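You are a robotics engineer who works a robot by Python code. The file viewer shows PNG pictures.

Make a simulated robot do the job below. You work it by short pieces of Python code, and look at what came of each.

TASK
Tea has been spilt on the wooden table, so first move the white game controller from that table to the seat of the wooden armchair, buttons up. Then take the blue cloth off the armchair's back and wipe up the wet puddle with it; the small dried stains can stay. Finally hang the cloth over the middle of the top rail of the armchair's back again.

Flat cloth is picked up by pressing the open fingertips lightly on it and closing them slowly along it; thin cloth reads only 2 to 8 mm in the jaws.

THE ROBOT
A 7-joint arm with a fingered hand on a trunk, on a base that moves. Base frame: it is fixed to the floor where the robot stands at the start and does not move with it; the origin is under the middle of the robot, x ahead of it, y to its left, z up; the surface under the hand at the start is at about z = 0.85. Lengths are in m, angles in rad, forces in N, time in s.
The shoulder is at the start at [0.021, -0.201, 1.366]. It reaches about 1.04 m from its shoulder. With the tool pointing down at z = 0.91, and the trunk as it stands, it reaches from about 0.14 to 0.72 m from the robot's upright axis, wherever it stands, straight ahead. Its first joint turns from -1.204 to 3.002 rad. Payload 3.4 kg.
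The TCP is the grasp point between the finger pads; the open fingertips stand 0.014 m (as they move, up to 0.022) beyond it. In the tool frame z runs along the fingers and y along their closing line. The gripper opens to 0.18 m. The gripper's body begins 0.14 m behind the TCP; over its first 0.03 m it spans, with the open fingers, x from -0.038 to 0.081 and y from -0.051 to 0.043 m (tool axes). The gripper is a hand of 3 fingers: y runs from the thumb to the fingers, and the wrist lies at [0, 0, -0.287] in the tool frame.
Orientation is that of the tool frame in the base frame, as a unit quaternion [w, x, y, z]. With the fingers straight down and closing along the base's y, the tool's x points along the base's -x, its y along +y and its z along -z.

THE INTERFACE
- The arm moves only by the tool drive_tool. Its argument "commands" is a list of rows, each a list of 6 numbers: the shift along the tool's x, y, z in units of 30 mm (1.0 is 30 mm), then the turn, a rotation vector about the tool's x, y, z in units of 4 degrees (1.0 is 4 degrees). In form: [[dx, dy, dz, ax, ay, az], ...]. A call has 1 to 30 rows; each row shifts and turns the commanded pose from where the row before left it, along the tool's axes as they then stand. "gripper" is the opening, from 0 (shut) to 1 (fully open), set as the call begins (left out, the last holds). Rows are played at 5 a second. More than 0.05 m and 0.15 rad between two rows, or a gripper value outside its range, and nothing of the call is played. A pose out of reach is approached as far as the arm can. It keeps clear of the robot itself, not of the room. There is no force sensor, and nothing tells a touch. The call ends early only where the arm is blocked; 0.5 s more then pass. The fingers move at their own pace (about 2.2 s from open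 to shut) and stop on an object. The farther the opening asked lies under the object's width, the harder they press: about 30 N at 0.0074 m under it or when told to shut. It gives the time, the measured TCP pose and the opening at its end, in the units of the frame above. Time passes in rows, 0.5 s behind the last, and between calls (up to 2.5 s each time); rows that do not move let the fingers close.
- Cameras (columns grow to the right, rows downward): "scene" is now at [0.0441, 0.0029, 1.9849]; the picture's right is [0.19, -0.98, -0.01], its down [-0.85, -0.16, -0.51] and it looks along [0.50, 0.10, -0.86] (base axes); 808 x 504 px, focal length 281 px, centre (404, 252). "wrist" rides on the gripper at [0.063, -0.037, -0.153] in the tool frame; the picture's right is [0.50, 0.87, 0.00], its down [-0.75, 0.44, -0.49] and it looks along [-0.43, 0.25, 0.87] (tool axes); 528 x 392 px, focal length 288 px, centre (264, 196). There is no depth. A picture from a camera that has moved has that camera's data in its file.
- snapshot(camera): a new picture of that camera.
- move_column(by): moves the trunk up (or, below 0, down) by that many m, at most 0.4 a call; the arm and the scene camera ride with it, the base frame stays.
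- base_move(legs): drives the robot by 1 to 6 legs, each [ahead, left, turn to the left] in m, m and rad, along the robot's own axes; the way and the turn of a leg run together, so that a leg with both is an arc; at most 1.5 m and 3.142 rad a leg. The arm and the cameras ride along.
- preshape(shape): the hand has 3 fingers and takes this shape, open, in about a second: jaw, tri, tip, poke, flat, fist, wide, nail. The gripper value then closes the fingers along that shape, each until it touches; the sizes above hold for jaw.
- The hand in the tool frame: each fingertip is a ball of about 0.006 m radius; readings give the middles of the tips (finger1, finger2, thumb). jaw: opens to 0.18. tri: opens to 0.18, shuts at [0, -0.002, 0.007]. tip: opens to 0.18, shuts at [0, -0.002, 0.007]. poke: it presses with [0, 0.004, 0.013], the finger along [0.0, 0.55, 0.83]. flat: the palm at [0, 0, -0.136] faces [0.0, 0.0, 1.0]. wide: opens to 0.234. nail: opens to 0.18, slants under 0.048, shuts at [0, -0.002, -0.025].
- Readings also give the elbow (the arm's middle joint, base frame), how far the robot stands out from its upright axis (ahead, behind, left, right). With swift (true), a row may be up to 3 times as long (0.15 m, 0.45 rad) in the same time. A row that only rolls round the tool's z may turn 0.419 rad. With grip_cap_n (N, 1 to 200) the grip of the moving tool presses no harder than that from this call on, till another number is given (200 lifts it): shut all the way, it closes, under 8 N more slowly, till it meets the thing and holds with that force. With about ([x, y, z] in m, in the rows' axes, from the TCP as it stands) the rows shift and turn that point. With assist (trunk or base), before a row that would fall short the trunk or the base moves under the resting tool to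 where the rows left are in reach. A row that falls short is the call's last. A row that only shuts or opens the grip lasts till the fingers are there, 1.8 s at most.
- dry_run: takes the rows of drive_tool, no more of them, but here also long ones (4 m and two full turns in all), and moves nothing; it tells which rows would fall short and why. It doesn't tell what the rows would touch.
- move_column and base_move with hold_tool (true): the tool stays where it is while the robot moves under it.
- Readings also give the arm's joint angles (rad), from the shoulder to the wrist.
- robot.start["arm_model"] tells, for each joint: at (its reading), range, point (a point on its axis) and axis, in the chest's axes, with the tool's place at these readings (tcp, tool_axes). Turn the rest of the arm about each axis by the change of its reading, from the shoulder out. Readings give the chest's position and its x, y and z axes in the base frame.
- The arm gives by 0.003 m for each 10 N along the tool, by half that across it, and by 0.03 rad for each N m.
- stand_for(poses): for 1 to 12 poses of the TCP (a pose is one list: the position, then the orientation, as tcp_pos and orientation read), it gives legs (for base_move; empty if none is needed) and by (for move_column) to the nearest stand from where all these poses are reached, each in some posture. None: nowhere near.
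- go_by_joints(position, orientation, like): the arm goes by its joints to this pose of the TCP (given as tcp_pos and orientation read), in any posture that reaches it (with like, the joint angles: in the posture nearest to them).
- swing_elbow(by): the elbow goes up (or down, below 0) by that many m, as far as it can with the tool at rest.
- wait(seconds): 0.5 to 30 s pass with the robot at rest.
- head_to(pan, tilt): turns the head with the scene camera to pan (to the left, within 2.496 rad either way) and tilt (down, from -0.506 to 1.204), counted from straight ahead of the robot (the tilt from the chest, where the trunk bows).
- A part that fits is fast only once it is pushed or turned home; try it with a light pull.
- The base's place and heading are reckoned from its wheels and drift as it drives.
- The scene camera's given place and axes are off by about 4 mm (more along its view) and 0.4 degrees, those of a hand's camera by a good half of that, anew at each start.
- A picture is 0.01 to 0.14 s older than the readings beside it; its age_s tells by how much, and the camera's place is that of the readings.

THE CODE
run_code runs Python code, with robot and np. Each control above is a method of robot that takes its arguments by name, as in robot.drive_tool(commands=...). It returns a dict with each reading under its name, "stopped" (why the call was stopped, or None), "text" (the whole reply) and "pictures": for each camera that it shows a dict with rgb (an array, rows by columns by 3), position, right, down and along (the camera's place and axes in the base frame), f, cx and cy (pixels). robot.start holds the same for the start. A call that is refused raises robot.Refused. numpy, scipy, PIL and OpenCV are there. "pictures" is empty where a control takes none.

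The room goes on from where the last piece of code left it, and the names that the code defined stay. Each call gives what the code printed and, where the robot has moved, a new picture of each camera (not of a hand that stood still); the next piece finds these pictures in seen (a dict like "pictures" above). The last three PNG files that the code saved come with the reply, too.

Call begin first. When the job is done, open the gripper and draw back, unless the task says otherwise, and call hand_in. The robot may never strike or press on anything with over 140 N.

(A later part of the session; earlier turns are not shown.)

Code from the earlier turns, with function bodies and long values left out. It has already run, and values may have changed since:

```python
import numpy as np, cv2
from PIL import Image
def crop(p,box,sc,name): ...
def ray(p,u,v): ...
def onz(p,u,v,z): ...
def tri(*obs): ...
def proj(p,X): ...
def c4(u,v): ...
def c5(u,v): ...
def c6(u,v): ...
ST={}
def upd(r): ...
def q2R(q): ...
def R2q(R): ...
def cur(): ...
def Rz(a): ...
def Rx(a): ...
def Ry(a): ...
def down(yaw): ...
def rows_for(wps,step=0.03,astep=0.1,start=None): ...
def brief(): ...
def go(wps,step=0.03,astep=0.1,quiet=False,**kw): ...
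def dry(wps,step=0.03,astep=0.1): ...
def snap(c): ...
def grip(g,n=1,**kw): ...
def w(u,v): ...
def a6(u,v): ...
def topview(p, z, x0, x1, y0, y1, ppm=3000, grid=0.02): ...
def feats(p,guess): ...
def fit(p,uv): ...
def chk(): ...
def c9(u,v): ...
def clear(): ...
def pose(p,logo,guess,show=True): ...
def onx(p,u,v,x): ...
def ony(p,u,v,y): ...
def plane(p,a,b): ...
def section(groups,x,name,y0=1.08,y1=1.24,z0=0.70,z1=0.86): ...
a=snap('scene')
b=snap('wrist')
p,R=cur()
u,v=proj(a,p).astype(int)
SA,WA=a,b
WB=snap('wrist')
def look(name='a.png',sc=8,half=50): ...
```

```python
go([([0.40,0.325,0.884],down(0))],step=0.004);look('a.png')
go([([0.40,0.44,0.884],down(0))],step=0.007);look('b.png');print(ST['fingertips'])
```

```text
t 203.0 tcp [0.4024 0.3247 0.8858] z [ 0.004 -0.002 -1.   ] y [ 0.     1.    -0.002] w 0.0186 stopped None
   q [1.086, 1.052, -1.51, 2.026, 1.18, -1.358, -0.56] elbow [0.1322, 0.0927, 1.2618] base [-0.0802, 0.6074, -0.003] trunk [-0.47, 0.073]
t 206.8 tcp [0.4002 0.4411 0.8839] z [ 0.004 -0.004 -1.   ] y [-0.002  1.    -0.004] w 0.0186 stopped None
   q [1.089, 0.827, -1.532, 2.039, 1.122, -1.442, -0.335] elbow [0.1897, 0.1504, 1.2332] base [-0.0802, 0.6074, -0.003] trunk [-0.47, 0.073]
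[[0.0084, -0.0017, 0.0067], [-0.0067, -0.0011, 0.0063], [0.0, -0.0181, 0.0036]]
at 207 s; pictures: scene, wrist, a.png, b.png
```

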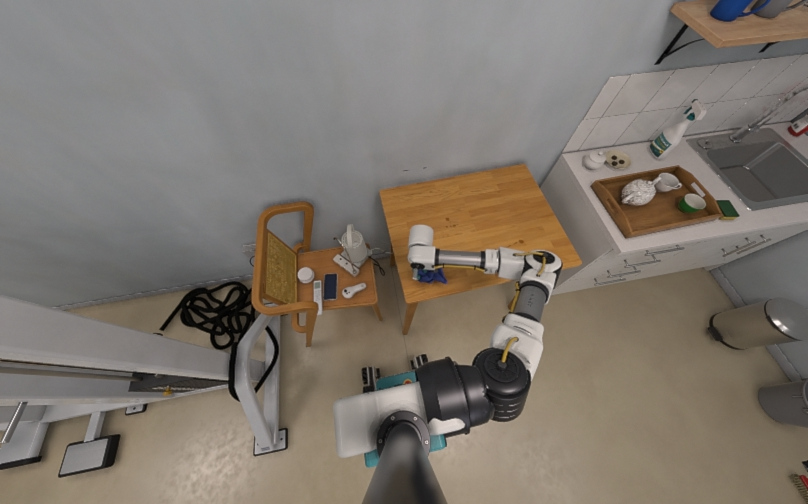

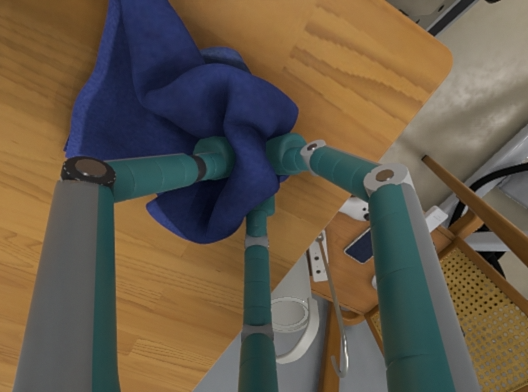

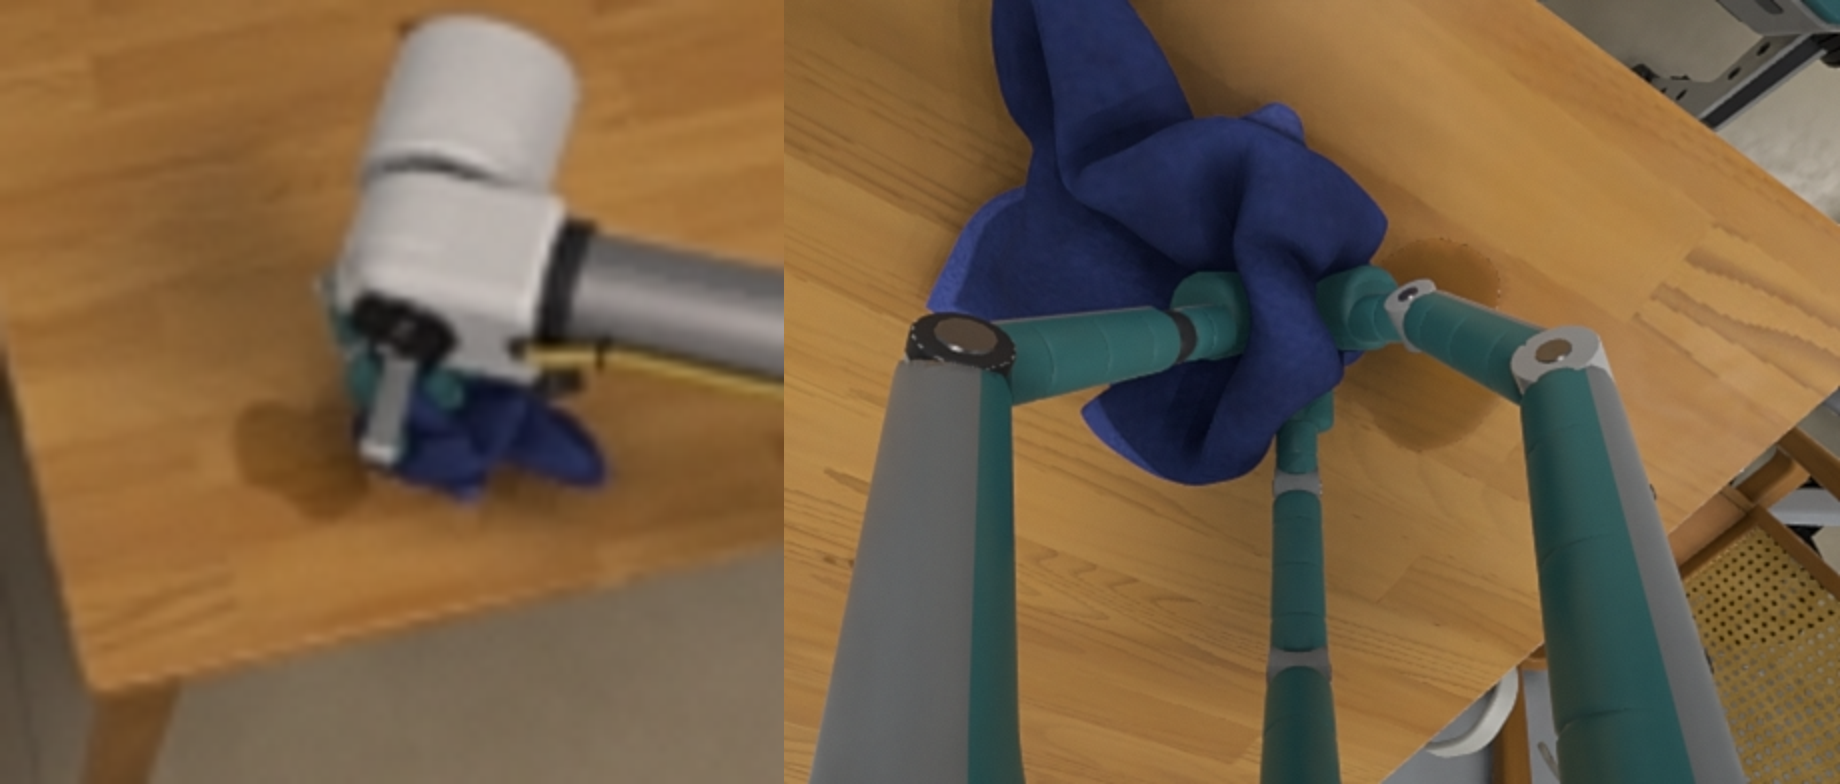

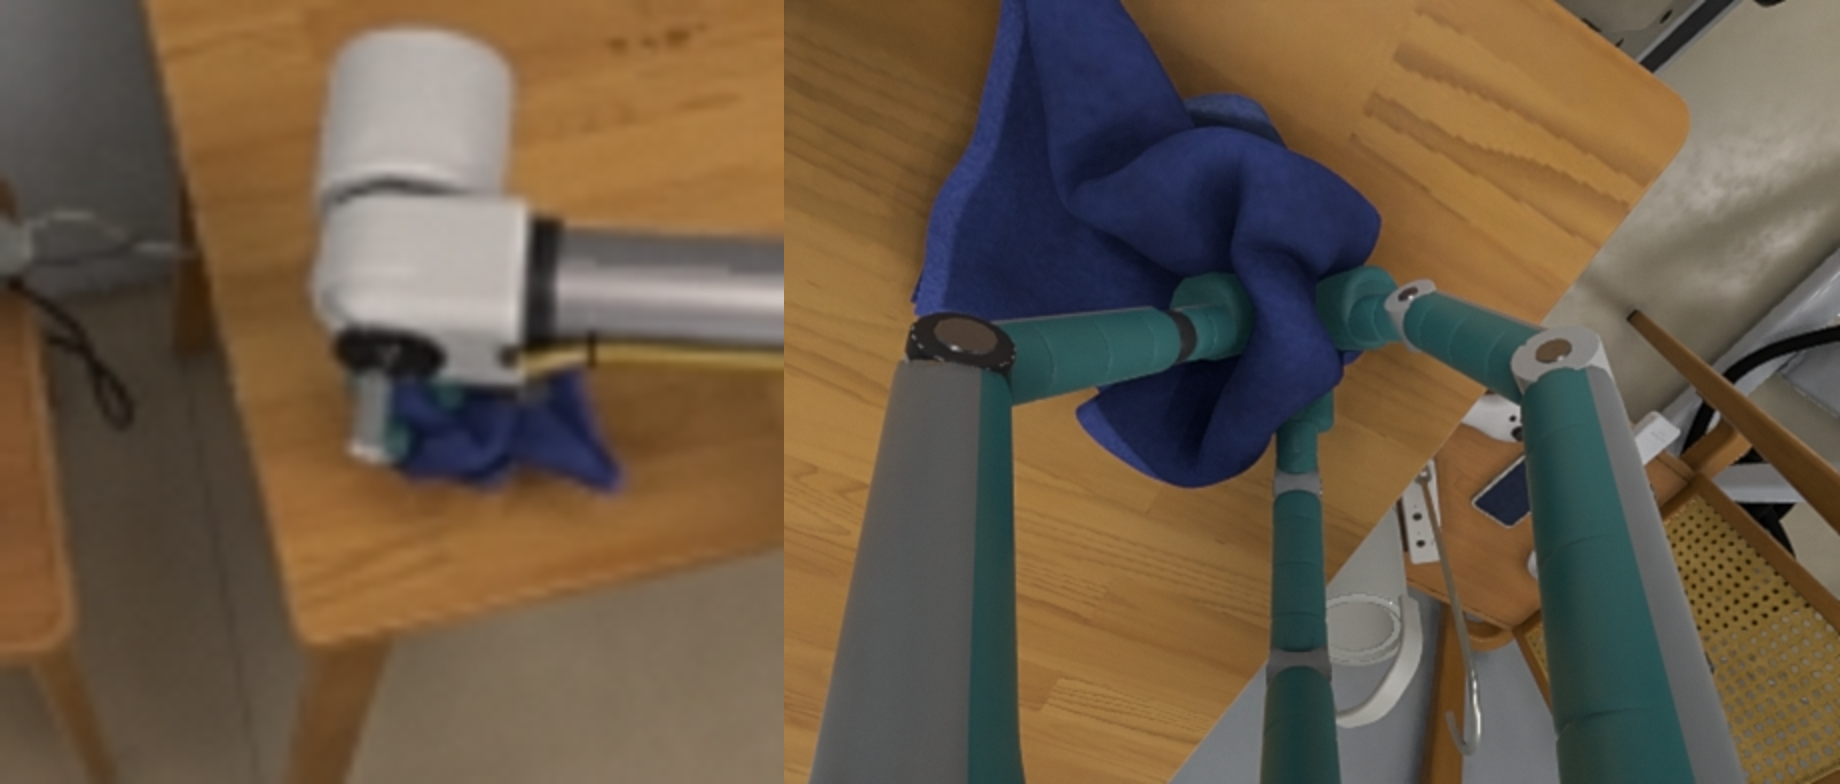

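```python
go([([0.40,0.47,0.884],down(0))],step=0.007)
go([([0.41,0.45,0.95],down(0)),([0.44,0.42,1.06],down(0))],step=0.012)
go([([0.47,0.46,1.08],down(-20))],step=0.015)
s_,wr=look('a.png',half=60)
Image.fromarray(np.hstack([topview(p,0.85,0.25,0.6,0.15,0.58,2000,0) for p in (s_,wr)])).save('b.png')
```

```text
t 208.2 tcp [0.4007 0.4698 0.8838] z [-0.004 -0.002 -1.   ] y [-0.     1.    -0.002] w 0.0186 stopped None
   q [1.091, 0.761, -1.531, 2.019, 1.126, -1.466, -0.295] elbow [0.2043, 0.165, 1.2263] base [-0.0802, 0.6074, -0.003] trunk [-0.47, 0.073]
t 211.8 tcp [0.4386 0.4198 1.0577] z [-0.002  0.004 -1.   ] y [0.002 1.    0.004] w 0.0186 stopped None
   q [1.344, 0.862, -1.34, 2.054, 1.463, -1.689, -0.401] elbow [0.2085, 0.1396, 1.3091] base [-0.0802, 0.6074, -0.003] trunk [-0.47, 0.073]
t 213.5 tcp [0.4689 0.4598 1.0796] z [ 0.0007  0.0039 -1.    ] y [0.3408 0.9401 0.0039] w 0.0181 stopped None
   q [1.401, 0.731, -1.339, 1.937, 1.489, -1.724, -0.04] elbow [0.2429, 0.1787, 1.3165] base [-0.0802, 0.6074, -0.003] trunk [-0.47, 0.073]
at 214 s; pictures: scene, wrist, a.png, b.png
```

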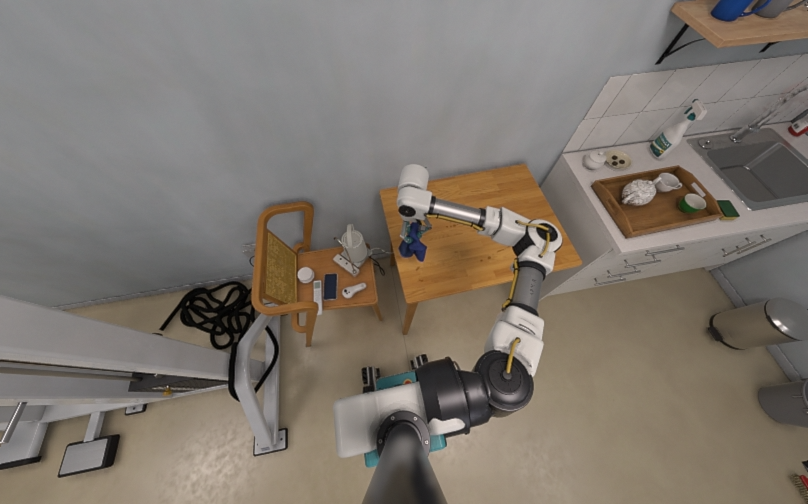

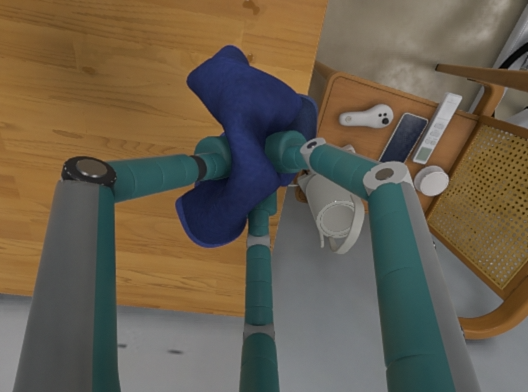

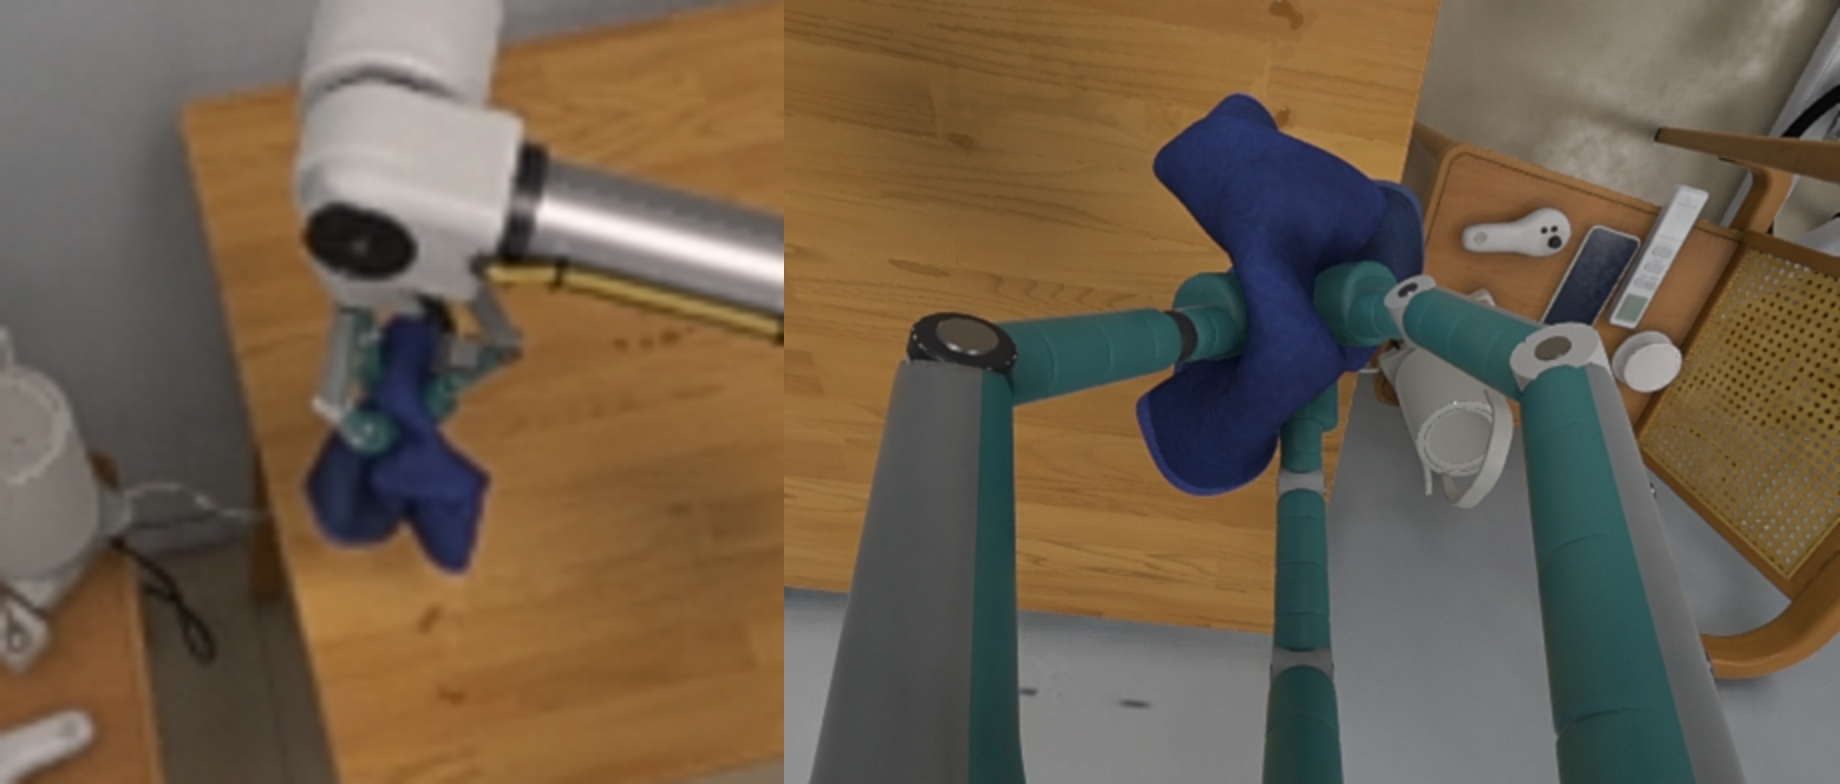

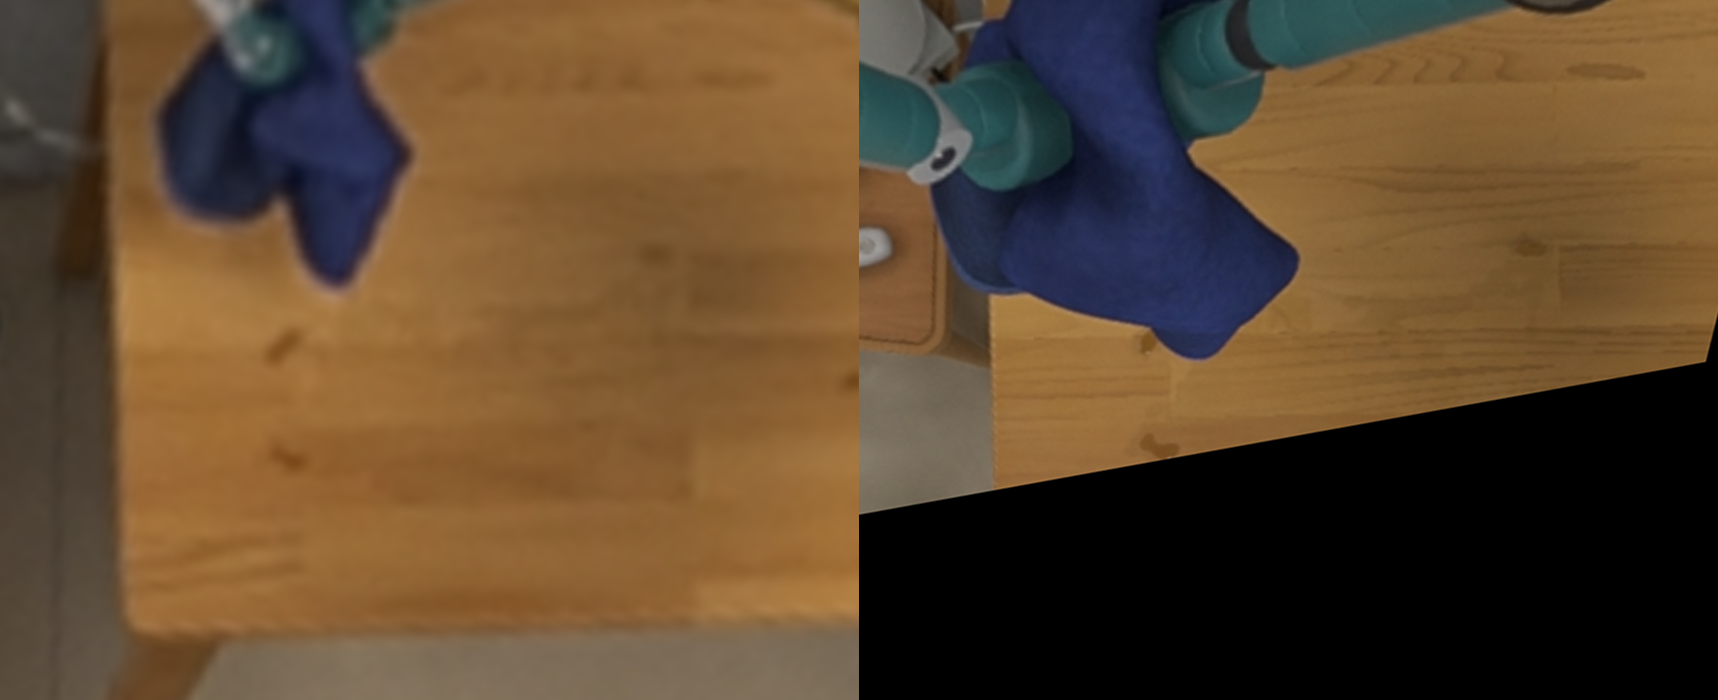

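```python
go([([0.60,0.425,1.04],down(-90))],step=0.015,astep=0.08)
go([([0.55,0.425,0.95],down(-90)),([0.50,0.425,0.90],down(-90)),([0.48,0.425,0.884],down(-90))],step=0.009);look('a.png')
go([([0.325,0.425,0.883],down(-90))],step=0.006);look('b.png');print(ST['fingertips'])
```

```text
t 219.3 tcp [0.6013 0.4235 1.0402] z [ 0.0042 -0.0014 -1.    ] y [ 1.     -0.0028  0.0042] w 0.0167 stopped None
   q [1.368, 0.536, -1.325, 1.379, 1.361, -1.667, 0.813] elbow [0.2829, 0.2404, 1.3016] base [-0.0802, 0.6074, -0.003] trunk [-0.47, 0.073]
t 224.8 tcp [0.4812 0.4251 0.8874] z [ 0.0028  0.     -1.    ] y [1.     0.     0.0028] w 0.0166 stopped None
   q [1.101, 0.731, -1.436, 1.772, 1.187, -1.461, 1.038] elbow [0.2155, 0.174, 1.2279] base [-0.0802, 0.6074, -0.003] trunk [-0.47, 0.073]
t 230.8 tcp [0.3237 0.4258 0.8849] z [ 0.0057  0.0028 -1.    ] y [ 1.     -0.0028  0.0057] w 0.0166 stopped None
   q [0.956, 0.958, -1.484, 2.265, 1.025, -1.478, 1.319] elbow [0.1425, 0.1153, 1.2218] base [-0.0802, 0.6074, -0.003] trunk [-0.47, 0.073]
[[0.0117, -0.0057, 0.0075], [0.0001, 0.0027, 0.0064], [-0.0002, -0.016, 0.003]]
at 231 s; pictures: scene, wrist, a.png, b.png
```

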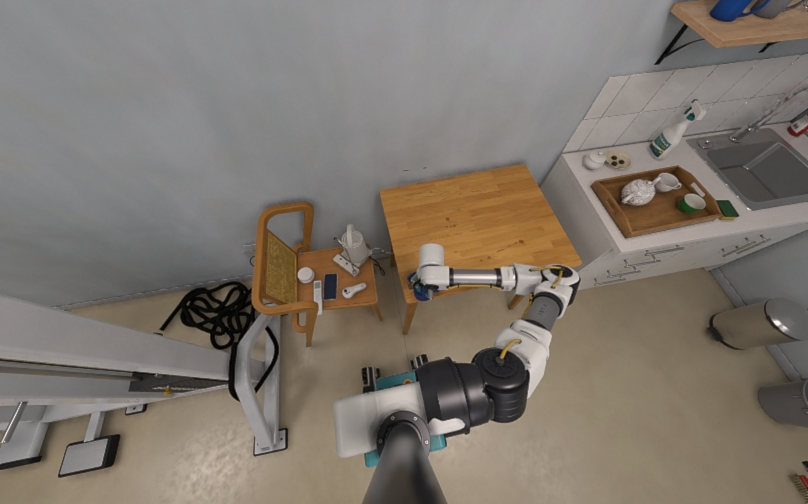

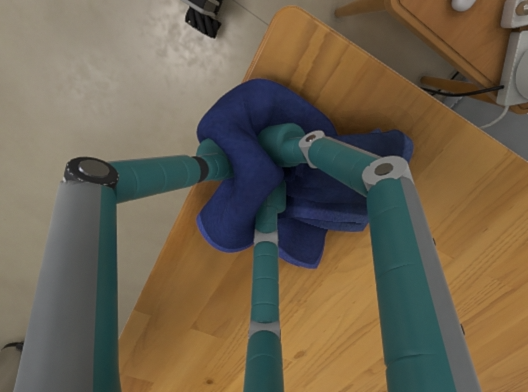

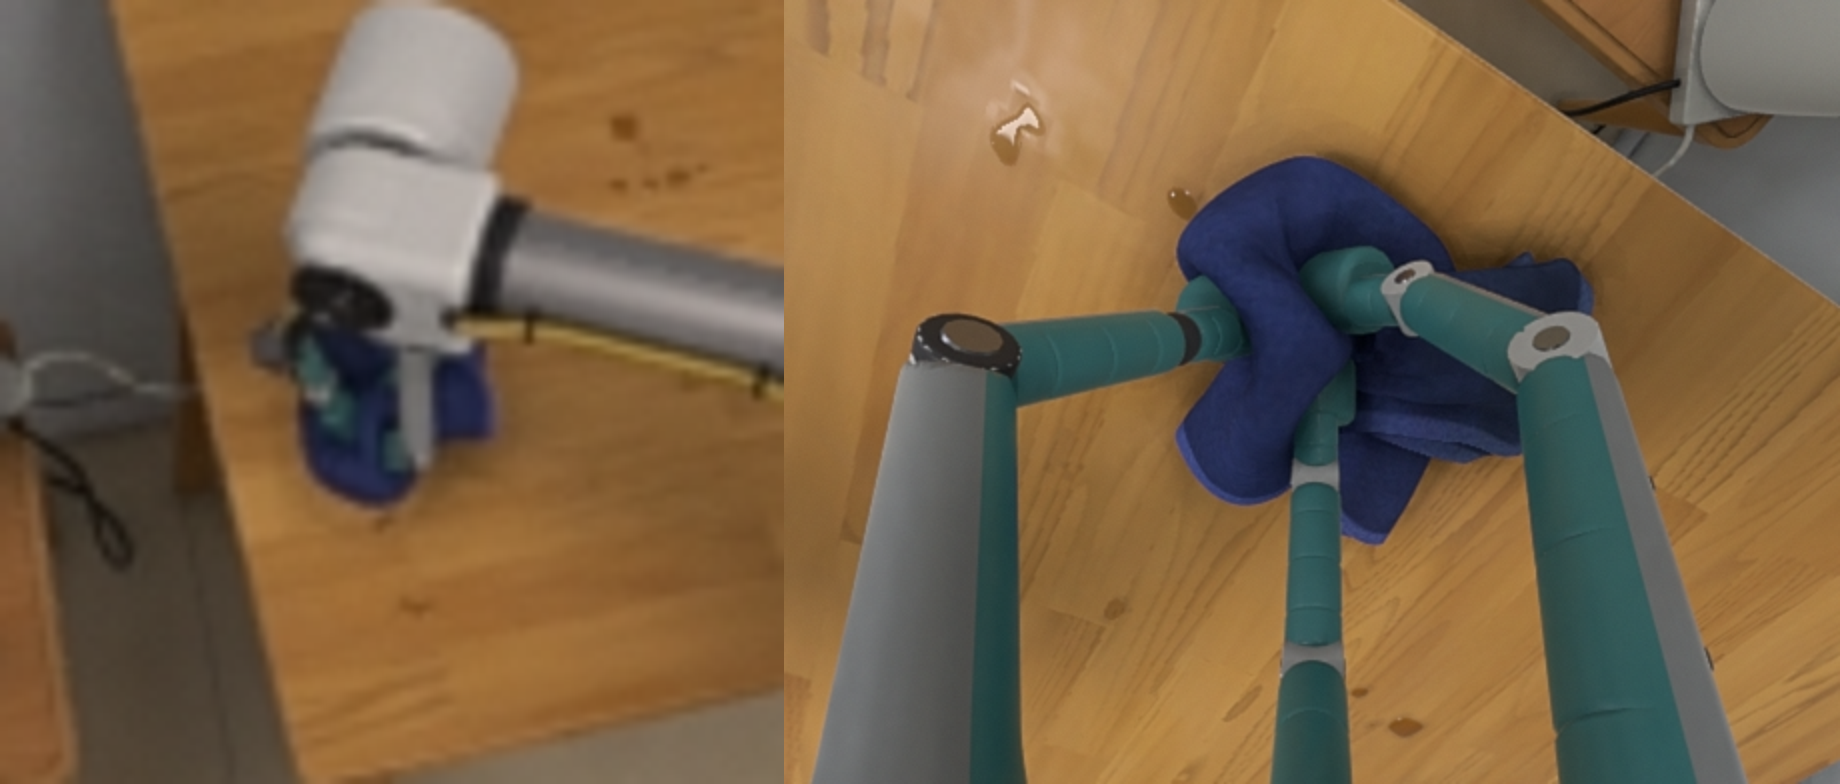

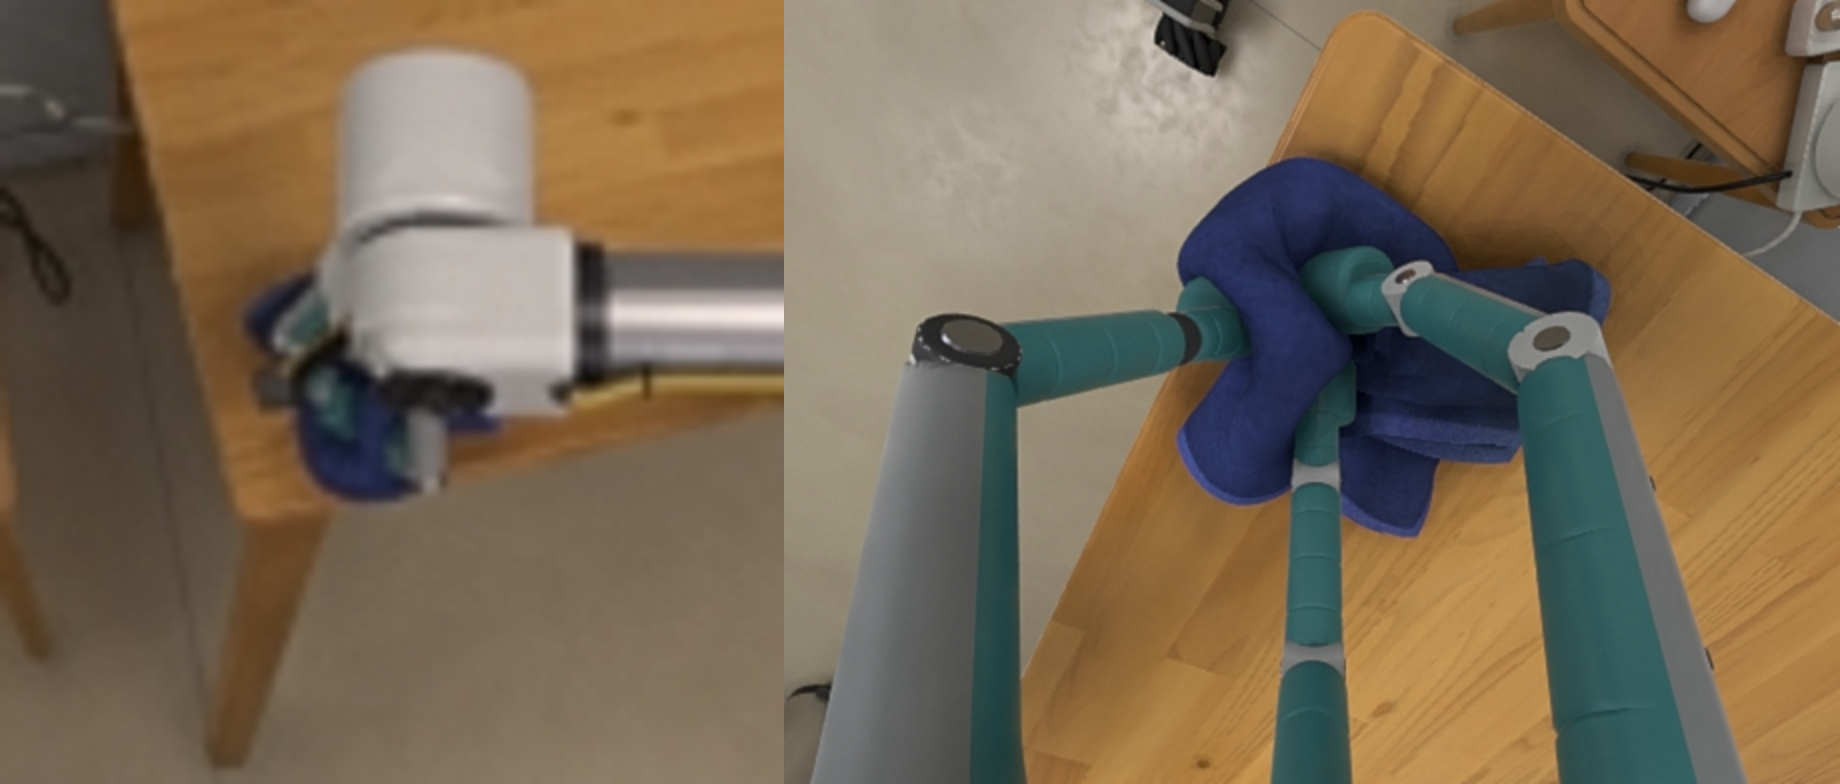

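```python
go([([0.35,0.425,0.93],down(-90)),([0.42,0.42,1.04],down(-90))],step=0.012)
go([([0.50,0.47,1.05],down(-90))],step=0.015)
s_,w1=look('a.png',half=60);print(ST['fingertips'])
go([([0.50,0.30,1.05],down(-90))],step=0.015)
w2=snap('wrist')
Image.fromarray(np.hstack([topview(p,0.85,0.25,0.75,-0.1,0.58,1300,0) for p in (s_,w1)])).save('b.png')
crop(w2,(0,0,528,392),2.5,'c.png')
```

```text
t 234.5 tcp [0.4203 0.4197 1.0348] z [-0.0156  0.0014 -0.9999] y [ 0.9999  0.0028 -0.0156] w 0.0166 stopped None
   q [1.248, 0.869, -1.293, 2.096, 1.414, -1.707, 1.187] elbow [0.2012, 0.1367, 1.2864] base [-0.0802, 0.6074, -0.003] trunk [-0.47, 0.073]
t 236.6 tcp [0.5004 0.4708 1.051 ] z [ 0.0042 -0.0014 -1.    ] y [1.     0.0028 0.0042] w 0.0166 stopped None
   q [1.325, 0.651, -1.311, 1.813, 1.393, -1.723, 1.121] elbow [0.2548, 0.2009, 1.2926] base [-0.0801, 0.6074, -0.003] trunk [-0.47, 0.073]
[[0.0117, -0.0057, 0.0075], [0.0001, 0.0027, 0.0064], [-0.0002, -0.016, 0.003]]
t 240.9 tcp [0.5008 0.3003 1.0494] z [ 0.0057  0.     -1.    ] y [1.     0.     0.0057] w 0.0166 stopped None
   q [1.299, 0.942, -1.265, 1.794, 1.422, -1.682, 0.817] elbow [0.1819, 0.1143, 1.3043] base [-0.0802, 0.6074, -0.003] trunk [-0.47, 0.073]
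at 241 s; pictures: scene, wrist, a.png, b.png, c.png
```

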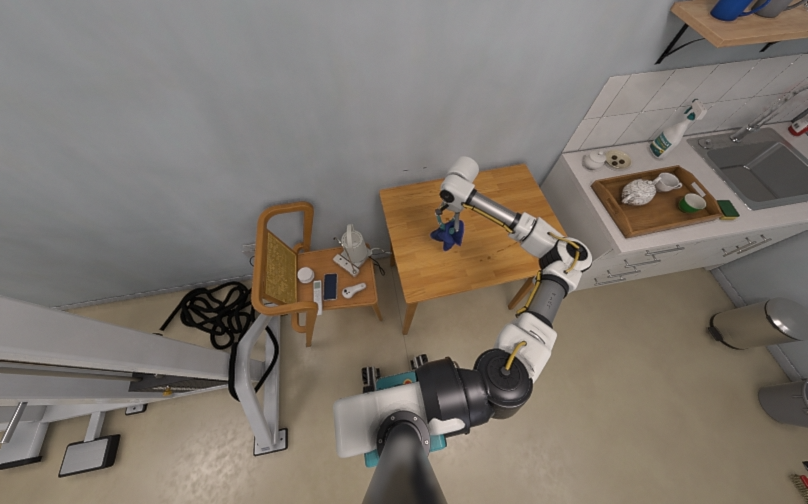

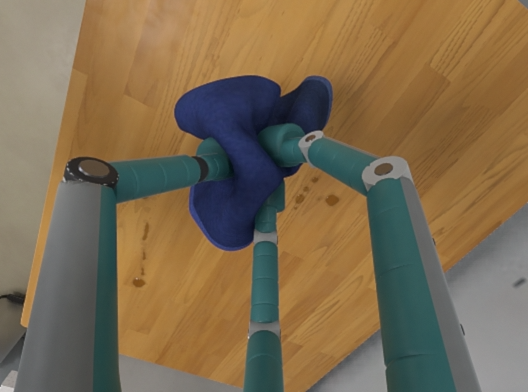

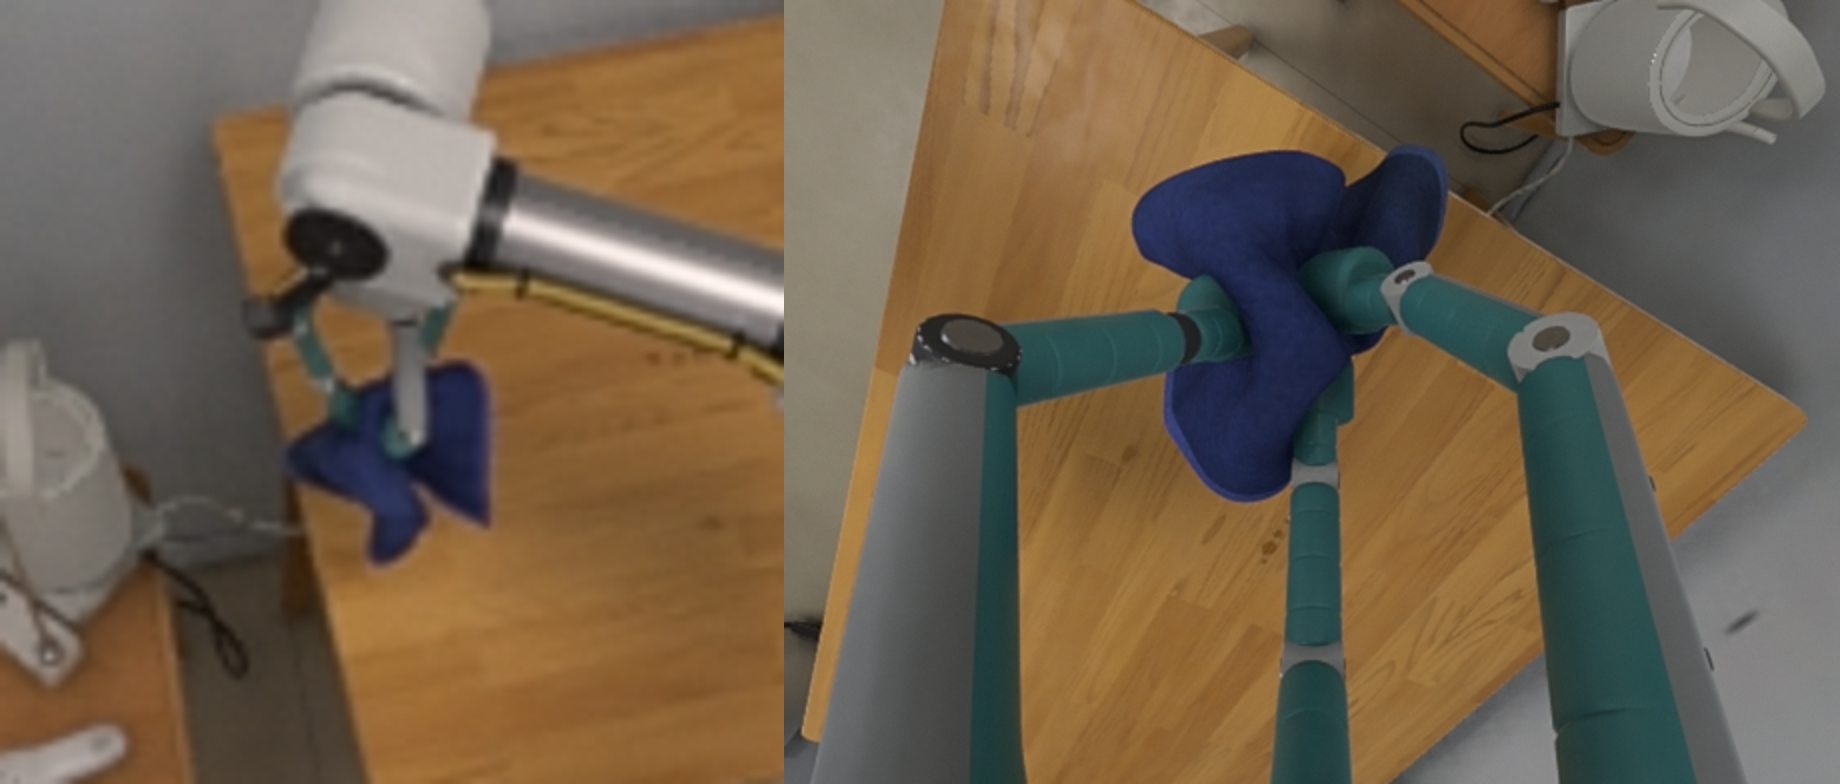

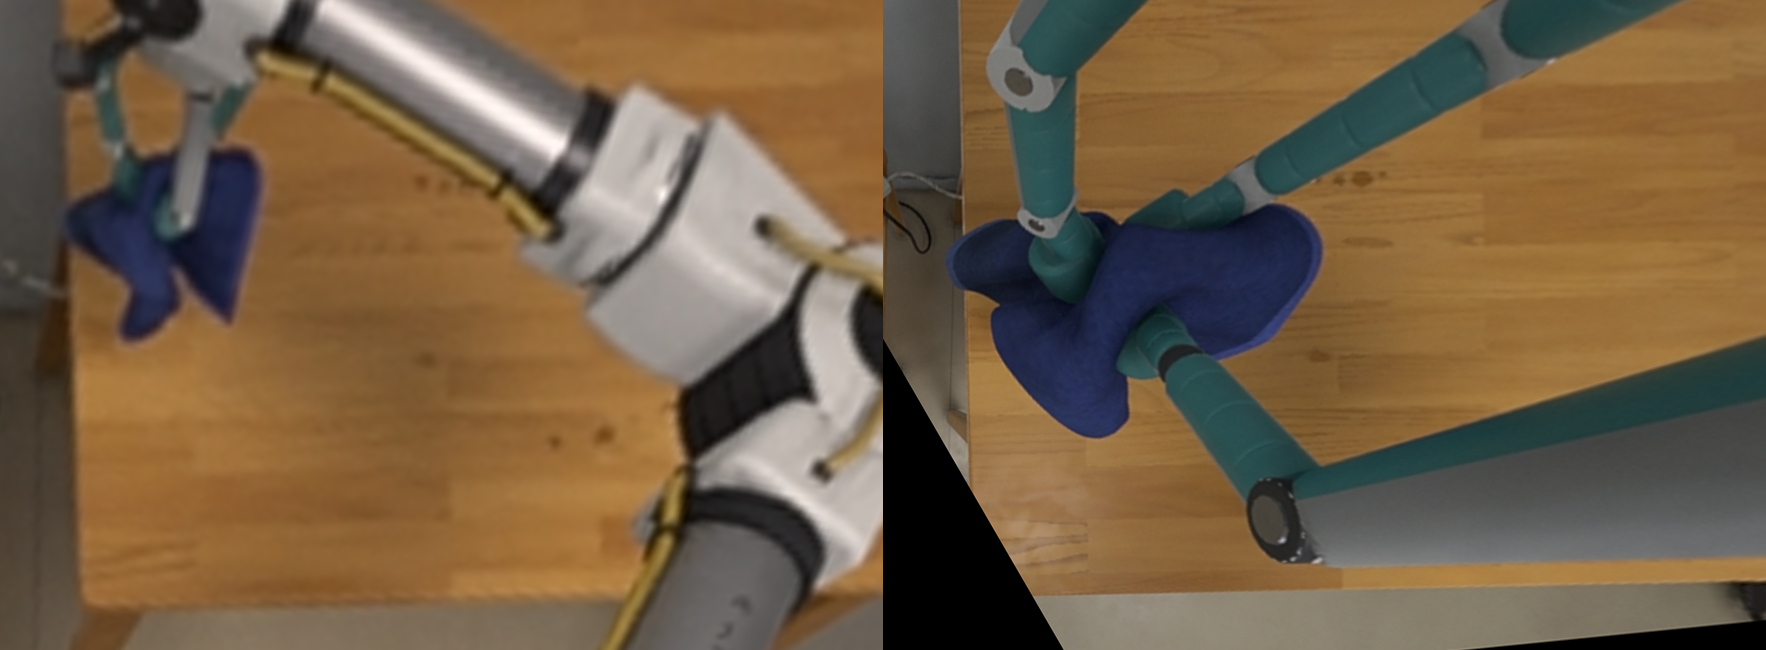

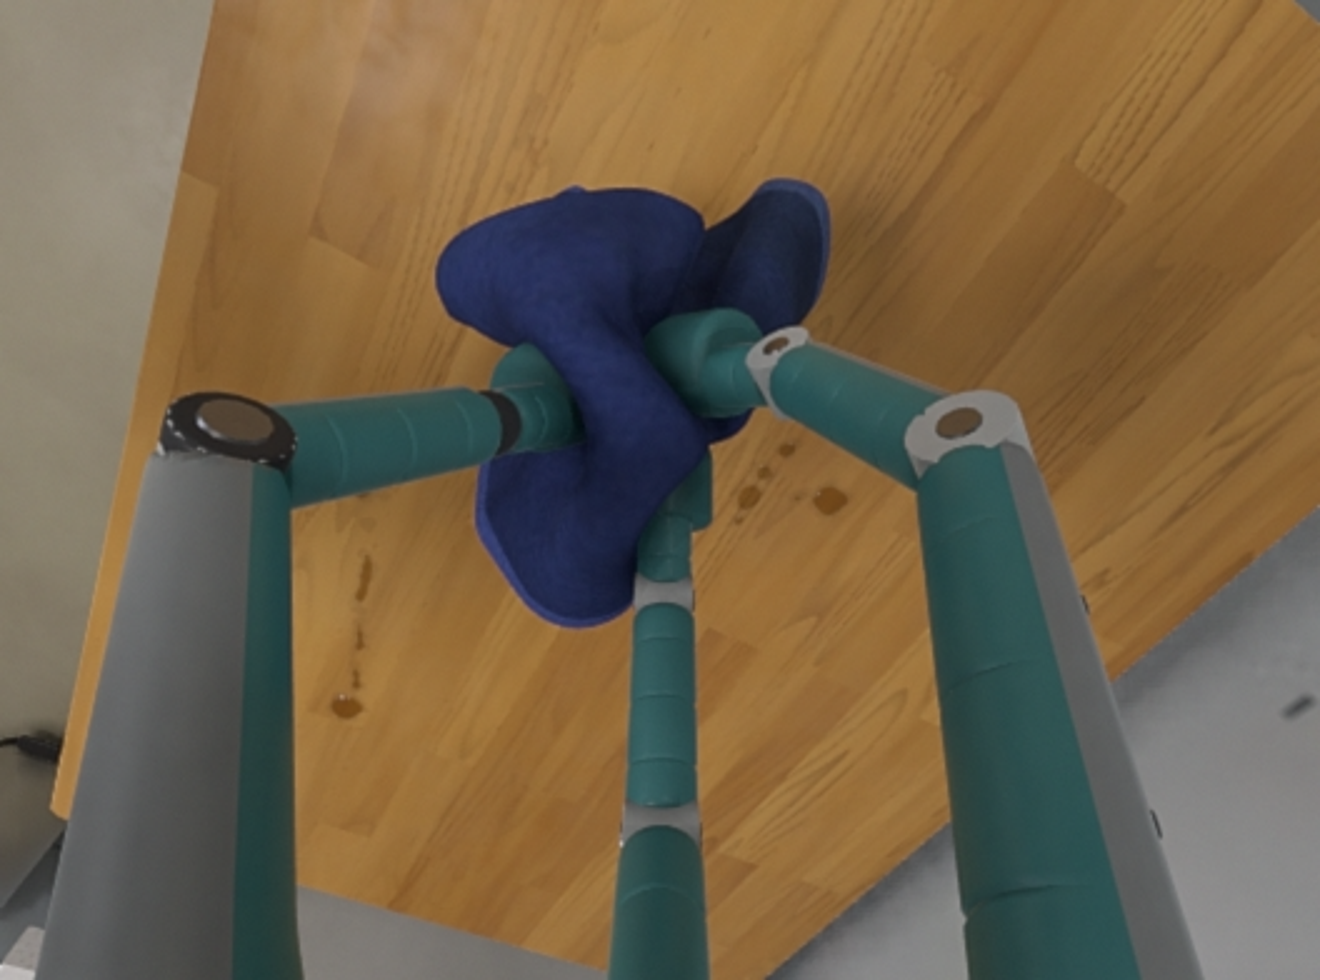

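```python
for n,(u,v) in dict(big=(346,706),streak=(364,575),c1=(829,499),c2=(787,450),c3=(749,497),c4=(740,520)).items(): print(n,onz(w2,*w(u,v),0.85))
upd(robot.base_move(legs=[[0,-0.22,0]]));brief()
go([([0.62,0.40,1.04],down(-35))],step=0.015,astep=0.08)
w3=snap('wrist');s3=snap('scene')
Image.fromarray(np.hstack([topview(p,0.85,0.25,0.75,-0.1,0.58,1300,0.05) for p in (s3,w3)])).save('b.png')
```

```text
big [ 0.4649 -0.0638  0.85  ]
streak [0.4396 0.0488 0.85  ]
c1 [0.6513 0.2331 0.85  ]
c2 [0.6126 0.2467 0.85  ]
c3 [0.6111 0.2114 0.85  ]
c4 [0.6152 0.1959 0.85  ]
t 245.0 tcp [0.4988 0.0892 1.0513] z [-0.0028 -0.0056 -1.    ] y [ 1.     -0.0042 -0.0028] w 0.0166 stopped None
   q [1.302, 0.937, -1.267, 1.791, 1.426, -1.691, 0.824] elbow [0.1827, -0.0966, 1.3042] base [-0.083, 0.3956, -0.006] trunk [-0.469, 0.073]
t 250.4 tcp [0.6212 0.3971 1.0404] z [-0.0013  0.0025 -1.    ] y [0.5739 0.8189 0.0013] w 0.017 stopped None
   q [1.429, 0.117, -1.391, 1.044, 1.363, -1.635, -0.054] elbow [0.3191, 0.1789, 1.3081] base [-0.079, 0.3932, -0.007] trunk [-0.469, 0.073]
at 251 s; pictures: scene, wrist, b.png
```

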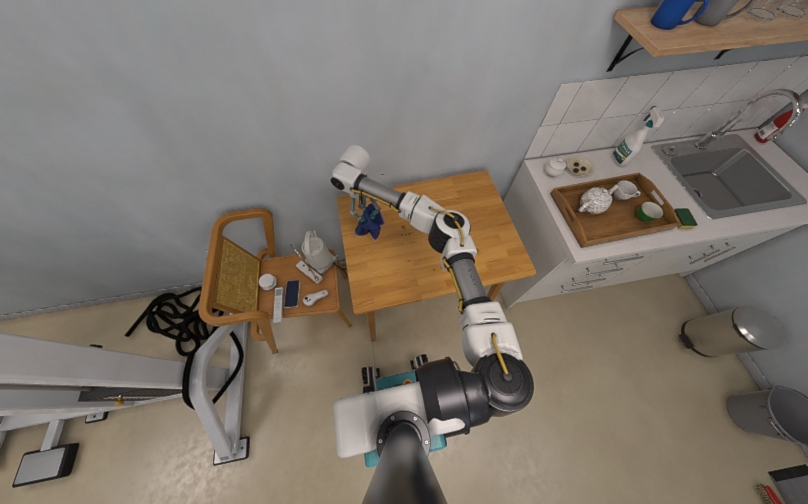

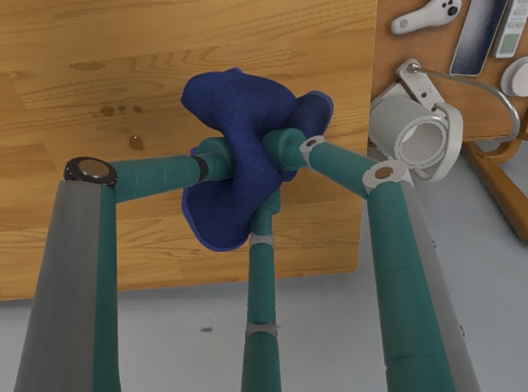

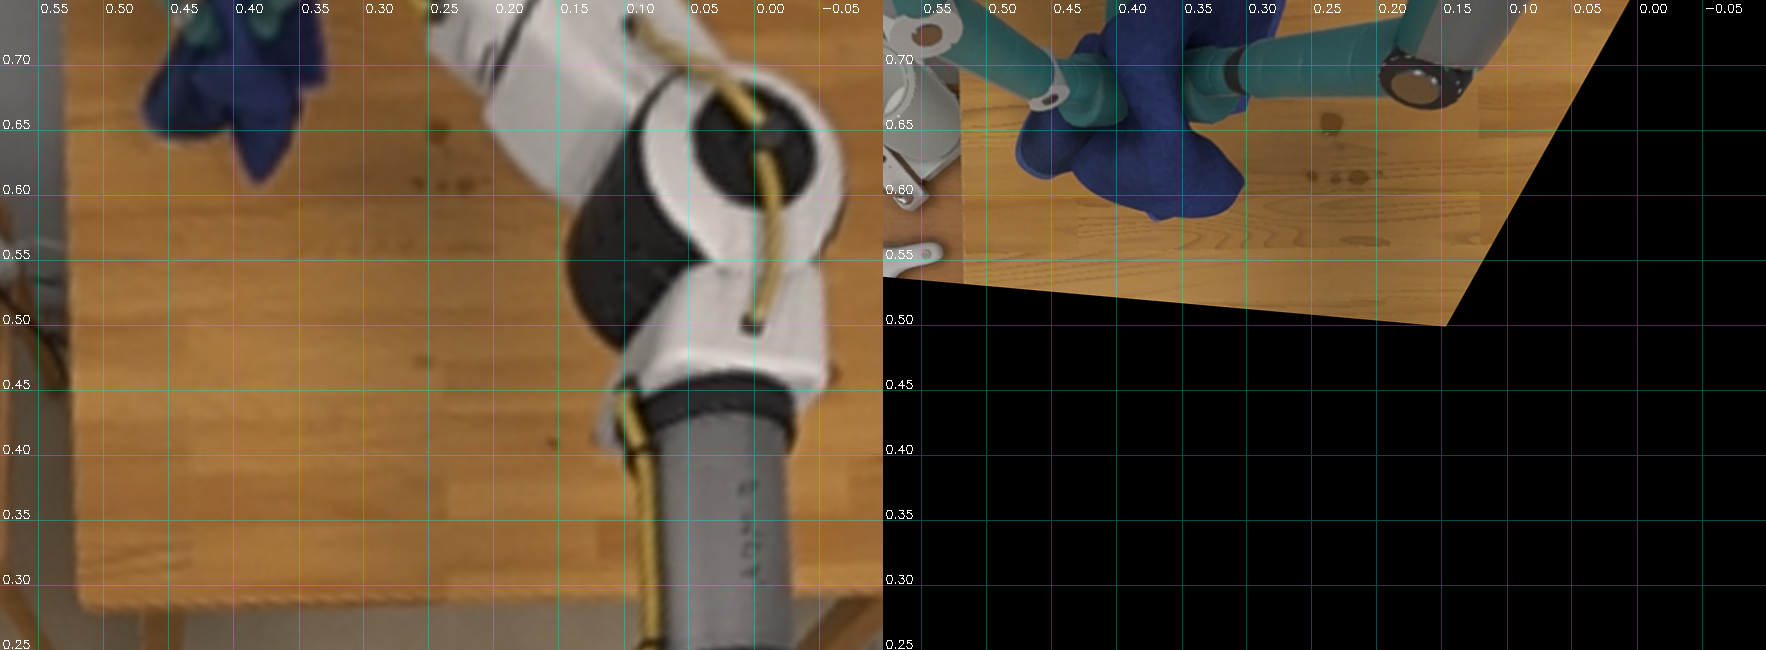

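```python
upd(robot.move_column(by=-0.07,hold_tool=True));brief()
go([([0.63,0.35,0.95],down(-35)),([0.63,0.30,0.90],down(-35)),([0.63,0.28,0.885],down(-35))],step=0.009);look('a.png')
go([([0.63,0.13,0.884],down(-35))],step=0.006);look('b.png');print(ST['fingertips'])
go([([0.62,0.15,0.93],down(-35)),([0.55,0.25,1.04],down(-35)),([0.48,0.37,1.04],down(-35))],step=0.012)
w3=snap('wrist');s3=snap('scene')
Image.fromarray(np.hstack([topview(p,0.85,0.25,0.75,-0.1,0.58,1300,0) for p in (s3,w3)])).save('c.png')
```

```text
t 252.8 tcp [0.6213 0.3967 1.0419] z [ 0.0012  0.0038 -1.    ] y [0.5739 0.8189 0.0038] w 0.017 stopped None
   q [1.534, 0.129, -1.367, 1.077, 1.429, -1.716, -0.03] elbow [0.3268, 0.1771, 1.2825] base [-0.079, 0.3932, -0.007] trunk [-0.399, 0.143]
t 258.1 tcp [0.6298 0.2802 0.885 ] z [ 0.0013 -0.0025 -1.    ] y [ 0.5739  0.8189 -0.0013] w 0.017 stopped None
   q [1.333, 0.318, -1.435, 1.11, 1.326, -1.515, -0.176] elbow [0.3064, 0.1014, 1.2003] base [-0.079, 0.3931, -0.007] trunk [-0.399, 0.143]
t 264.0 tcp [0.6295 0.1304 0.8832] z [-0.0038  0.0012 -1.    ] y [ 0.5759  0.8175 -0.0012] w 0.017 stopped None
   q [1.319, 0.538, -1.403, 1.129, 1.349, -1.499, -0.379] elbow [0.2768, 0.0242, 1.205] base [-0.079, 0.3932, -0.007] trunk [-0.399, 0.143]
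[[0.01, -0.0036, 0.0074], [-0.0029, 0.0012, 0.0055], [0.0004, -0.0165, 0.004]]
t 271.2 tcp [0.48   0.3693 1.0414] z [-0.0025 -0.0013 -1.    ] y [ 0.5708  0.8211 -0.0025] w 0.017 stopped None
   q [1.496, 0.449, -1.358, 1.806, 1.529, -1.761, 0.38] elbow [0.3028, 0.0564, 1.2655] base [-0.079, 0.3932, -0.007] trunk [-0.399, 0.143]
at 272 s; pictures: scene, wrist, a.png, b.png, c.png
```

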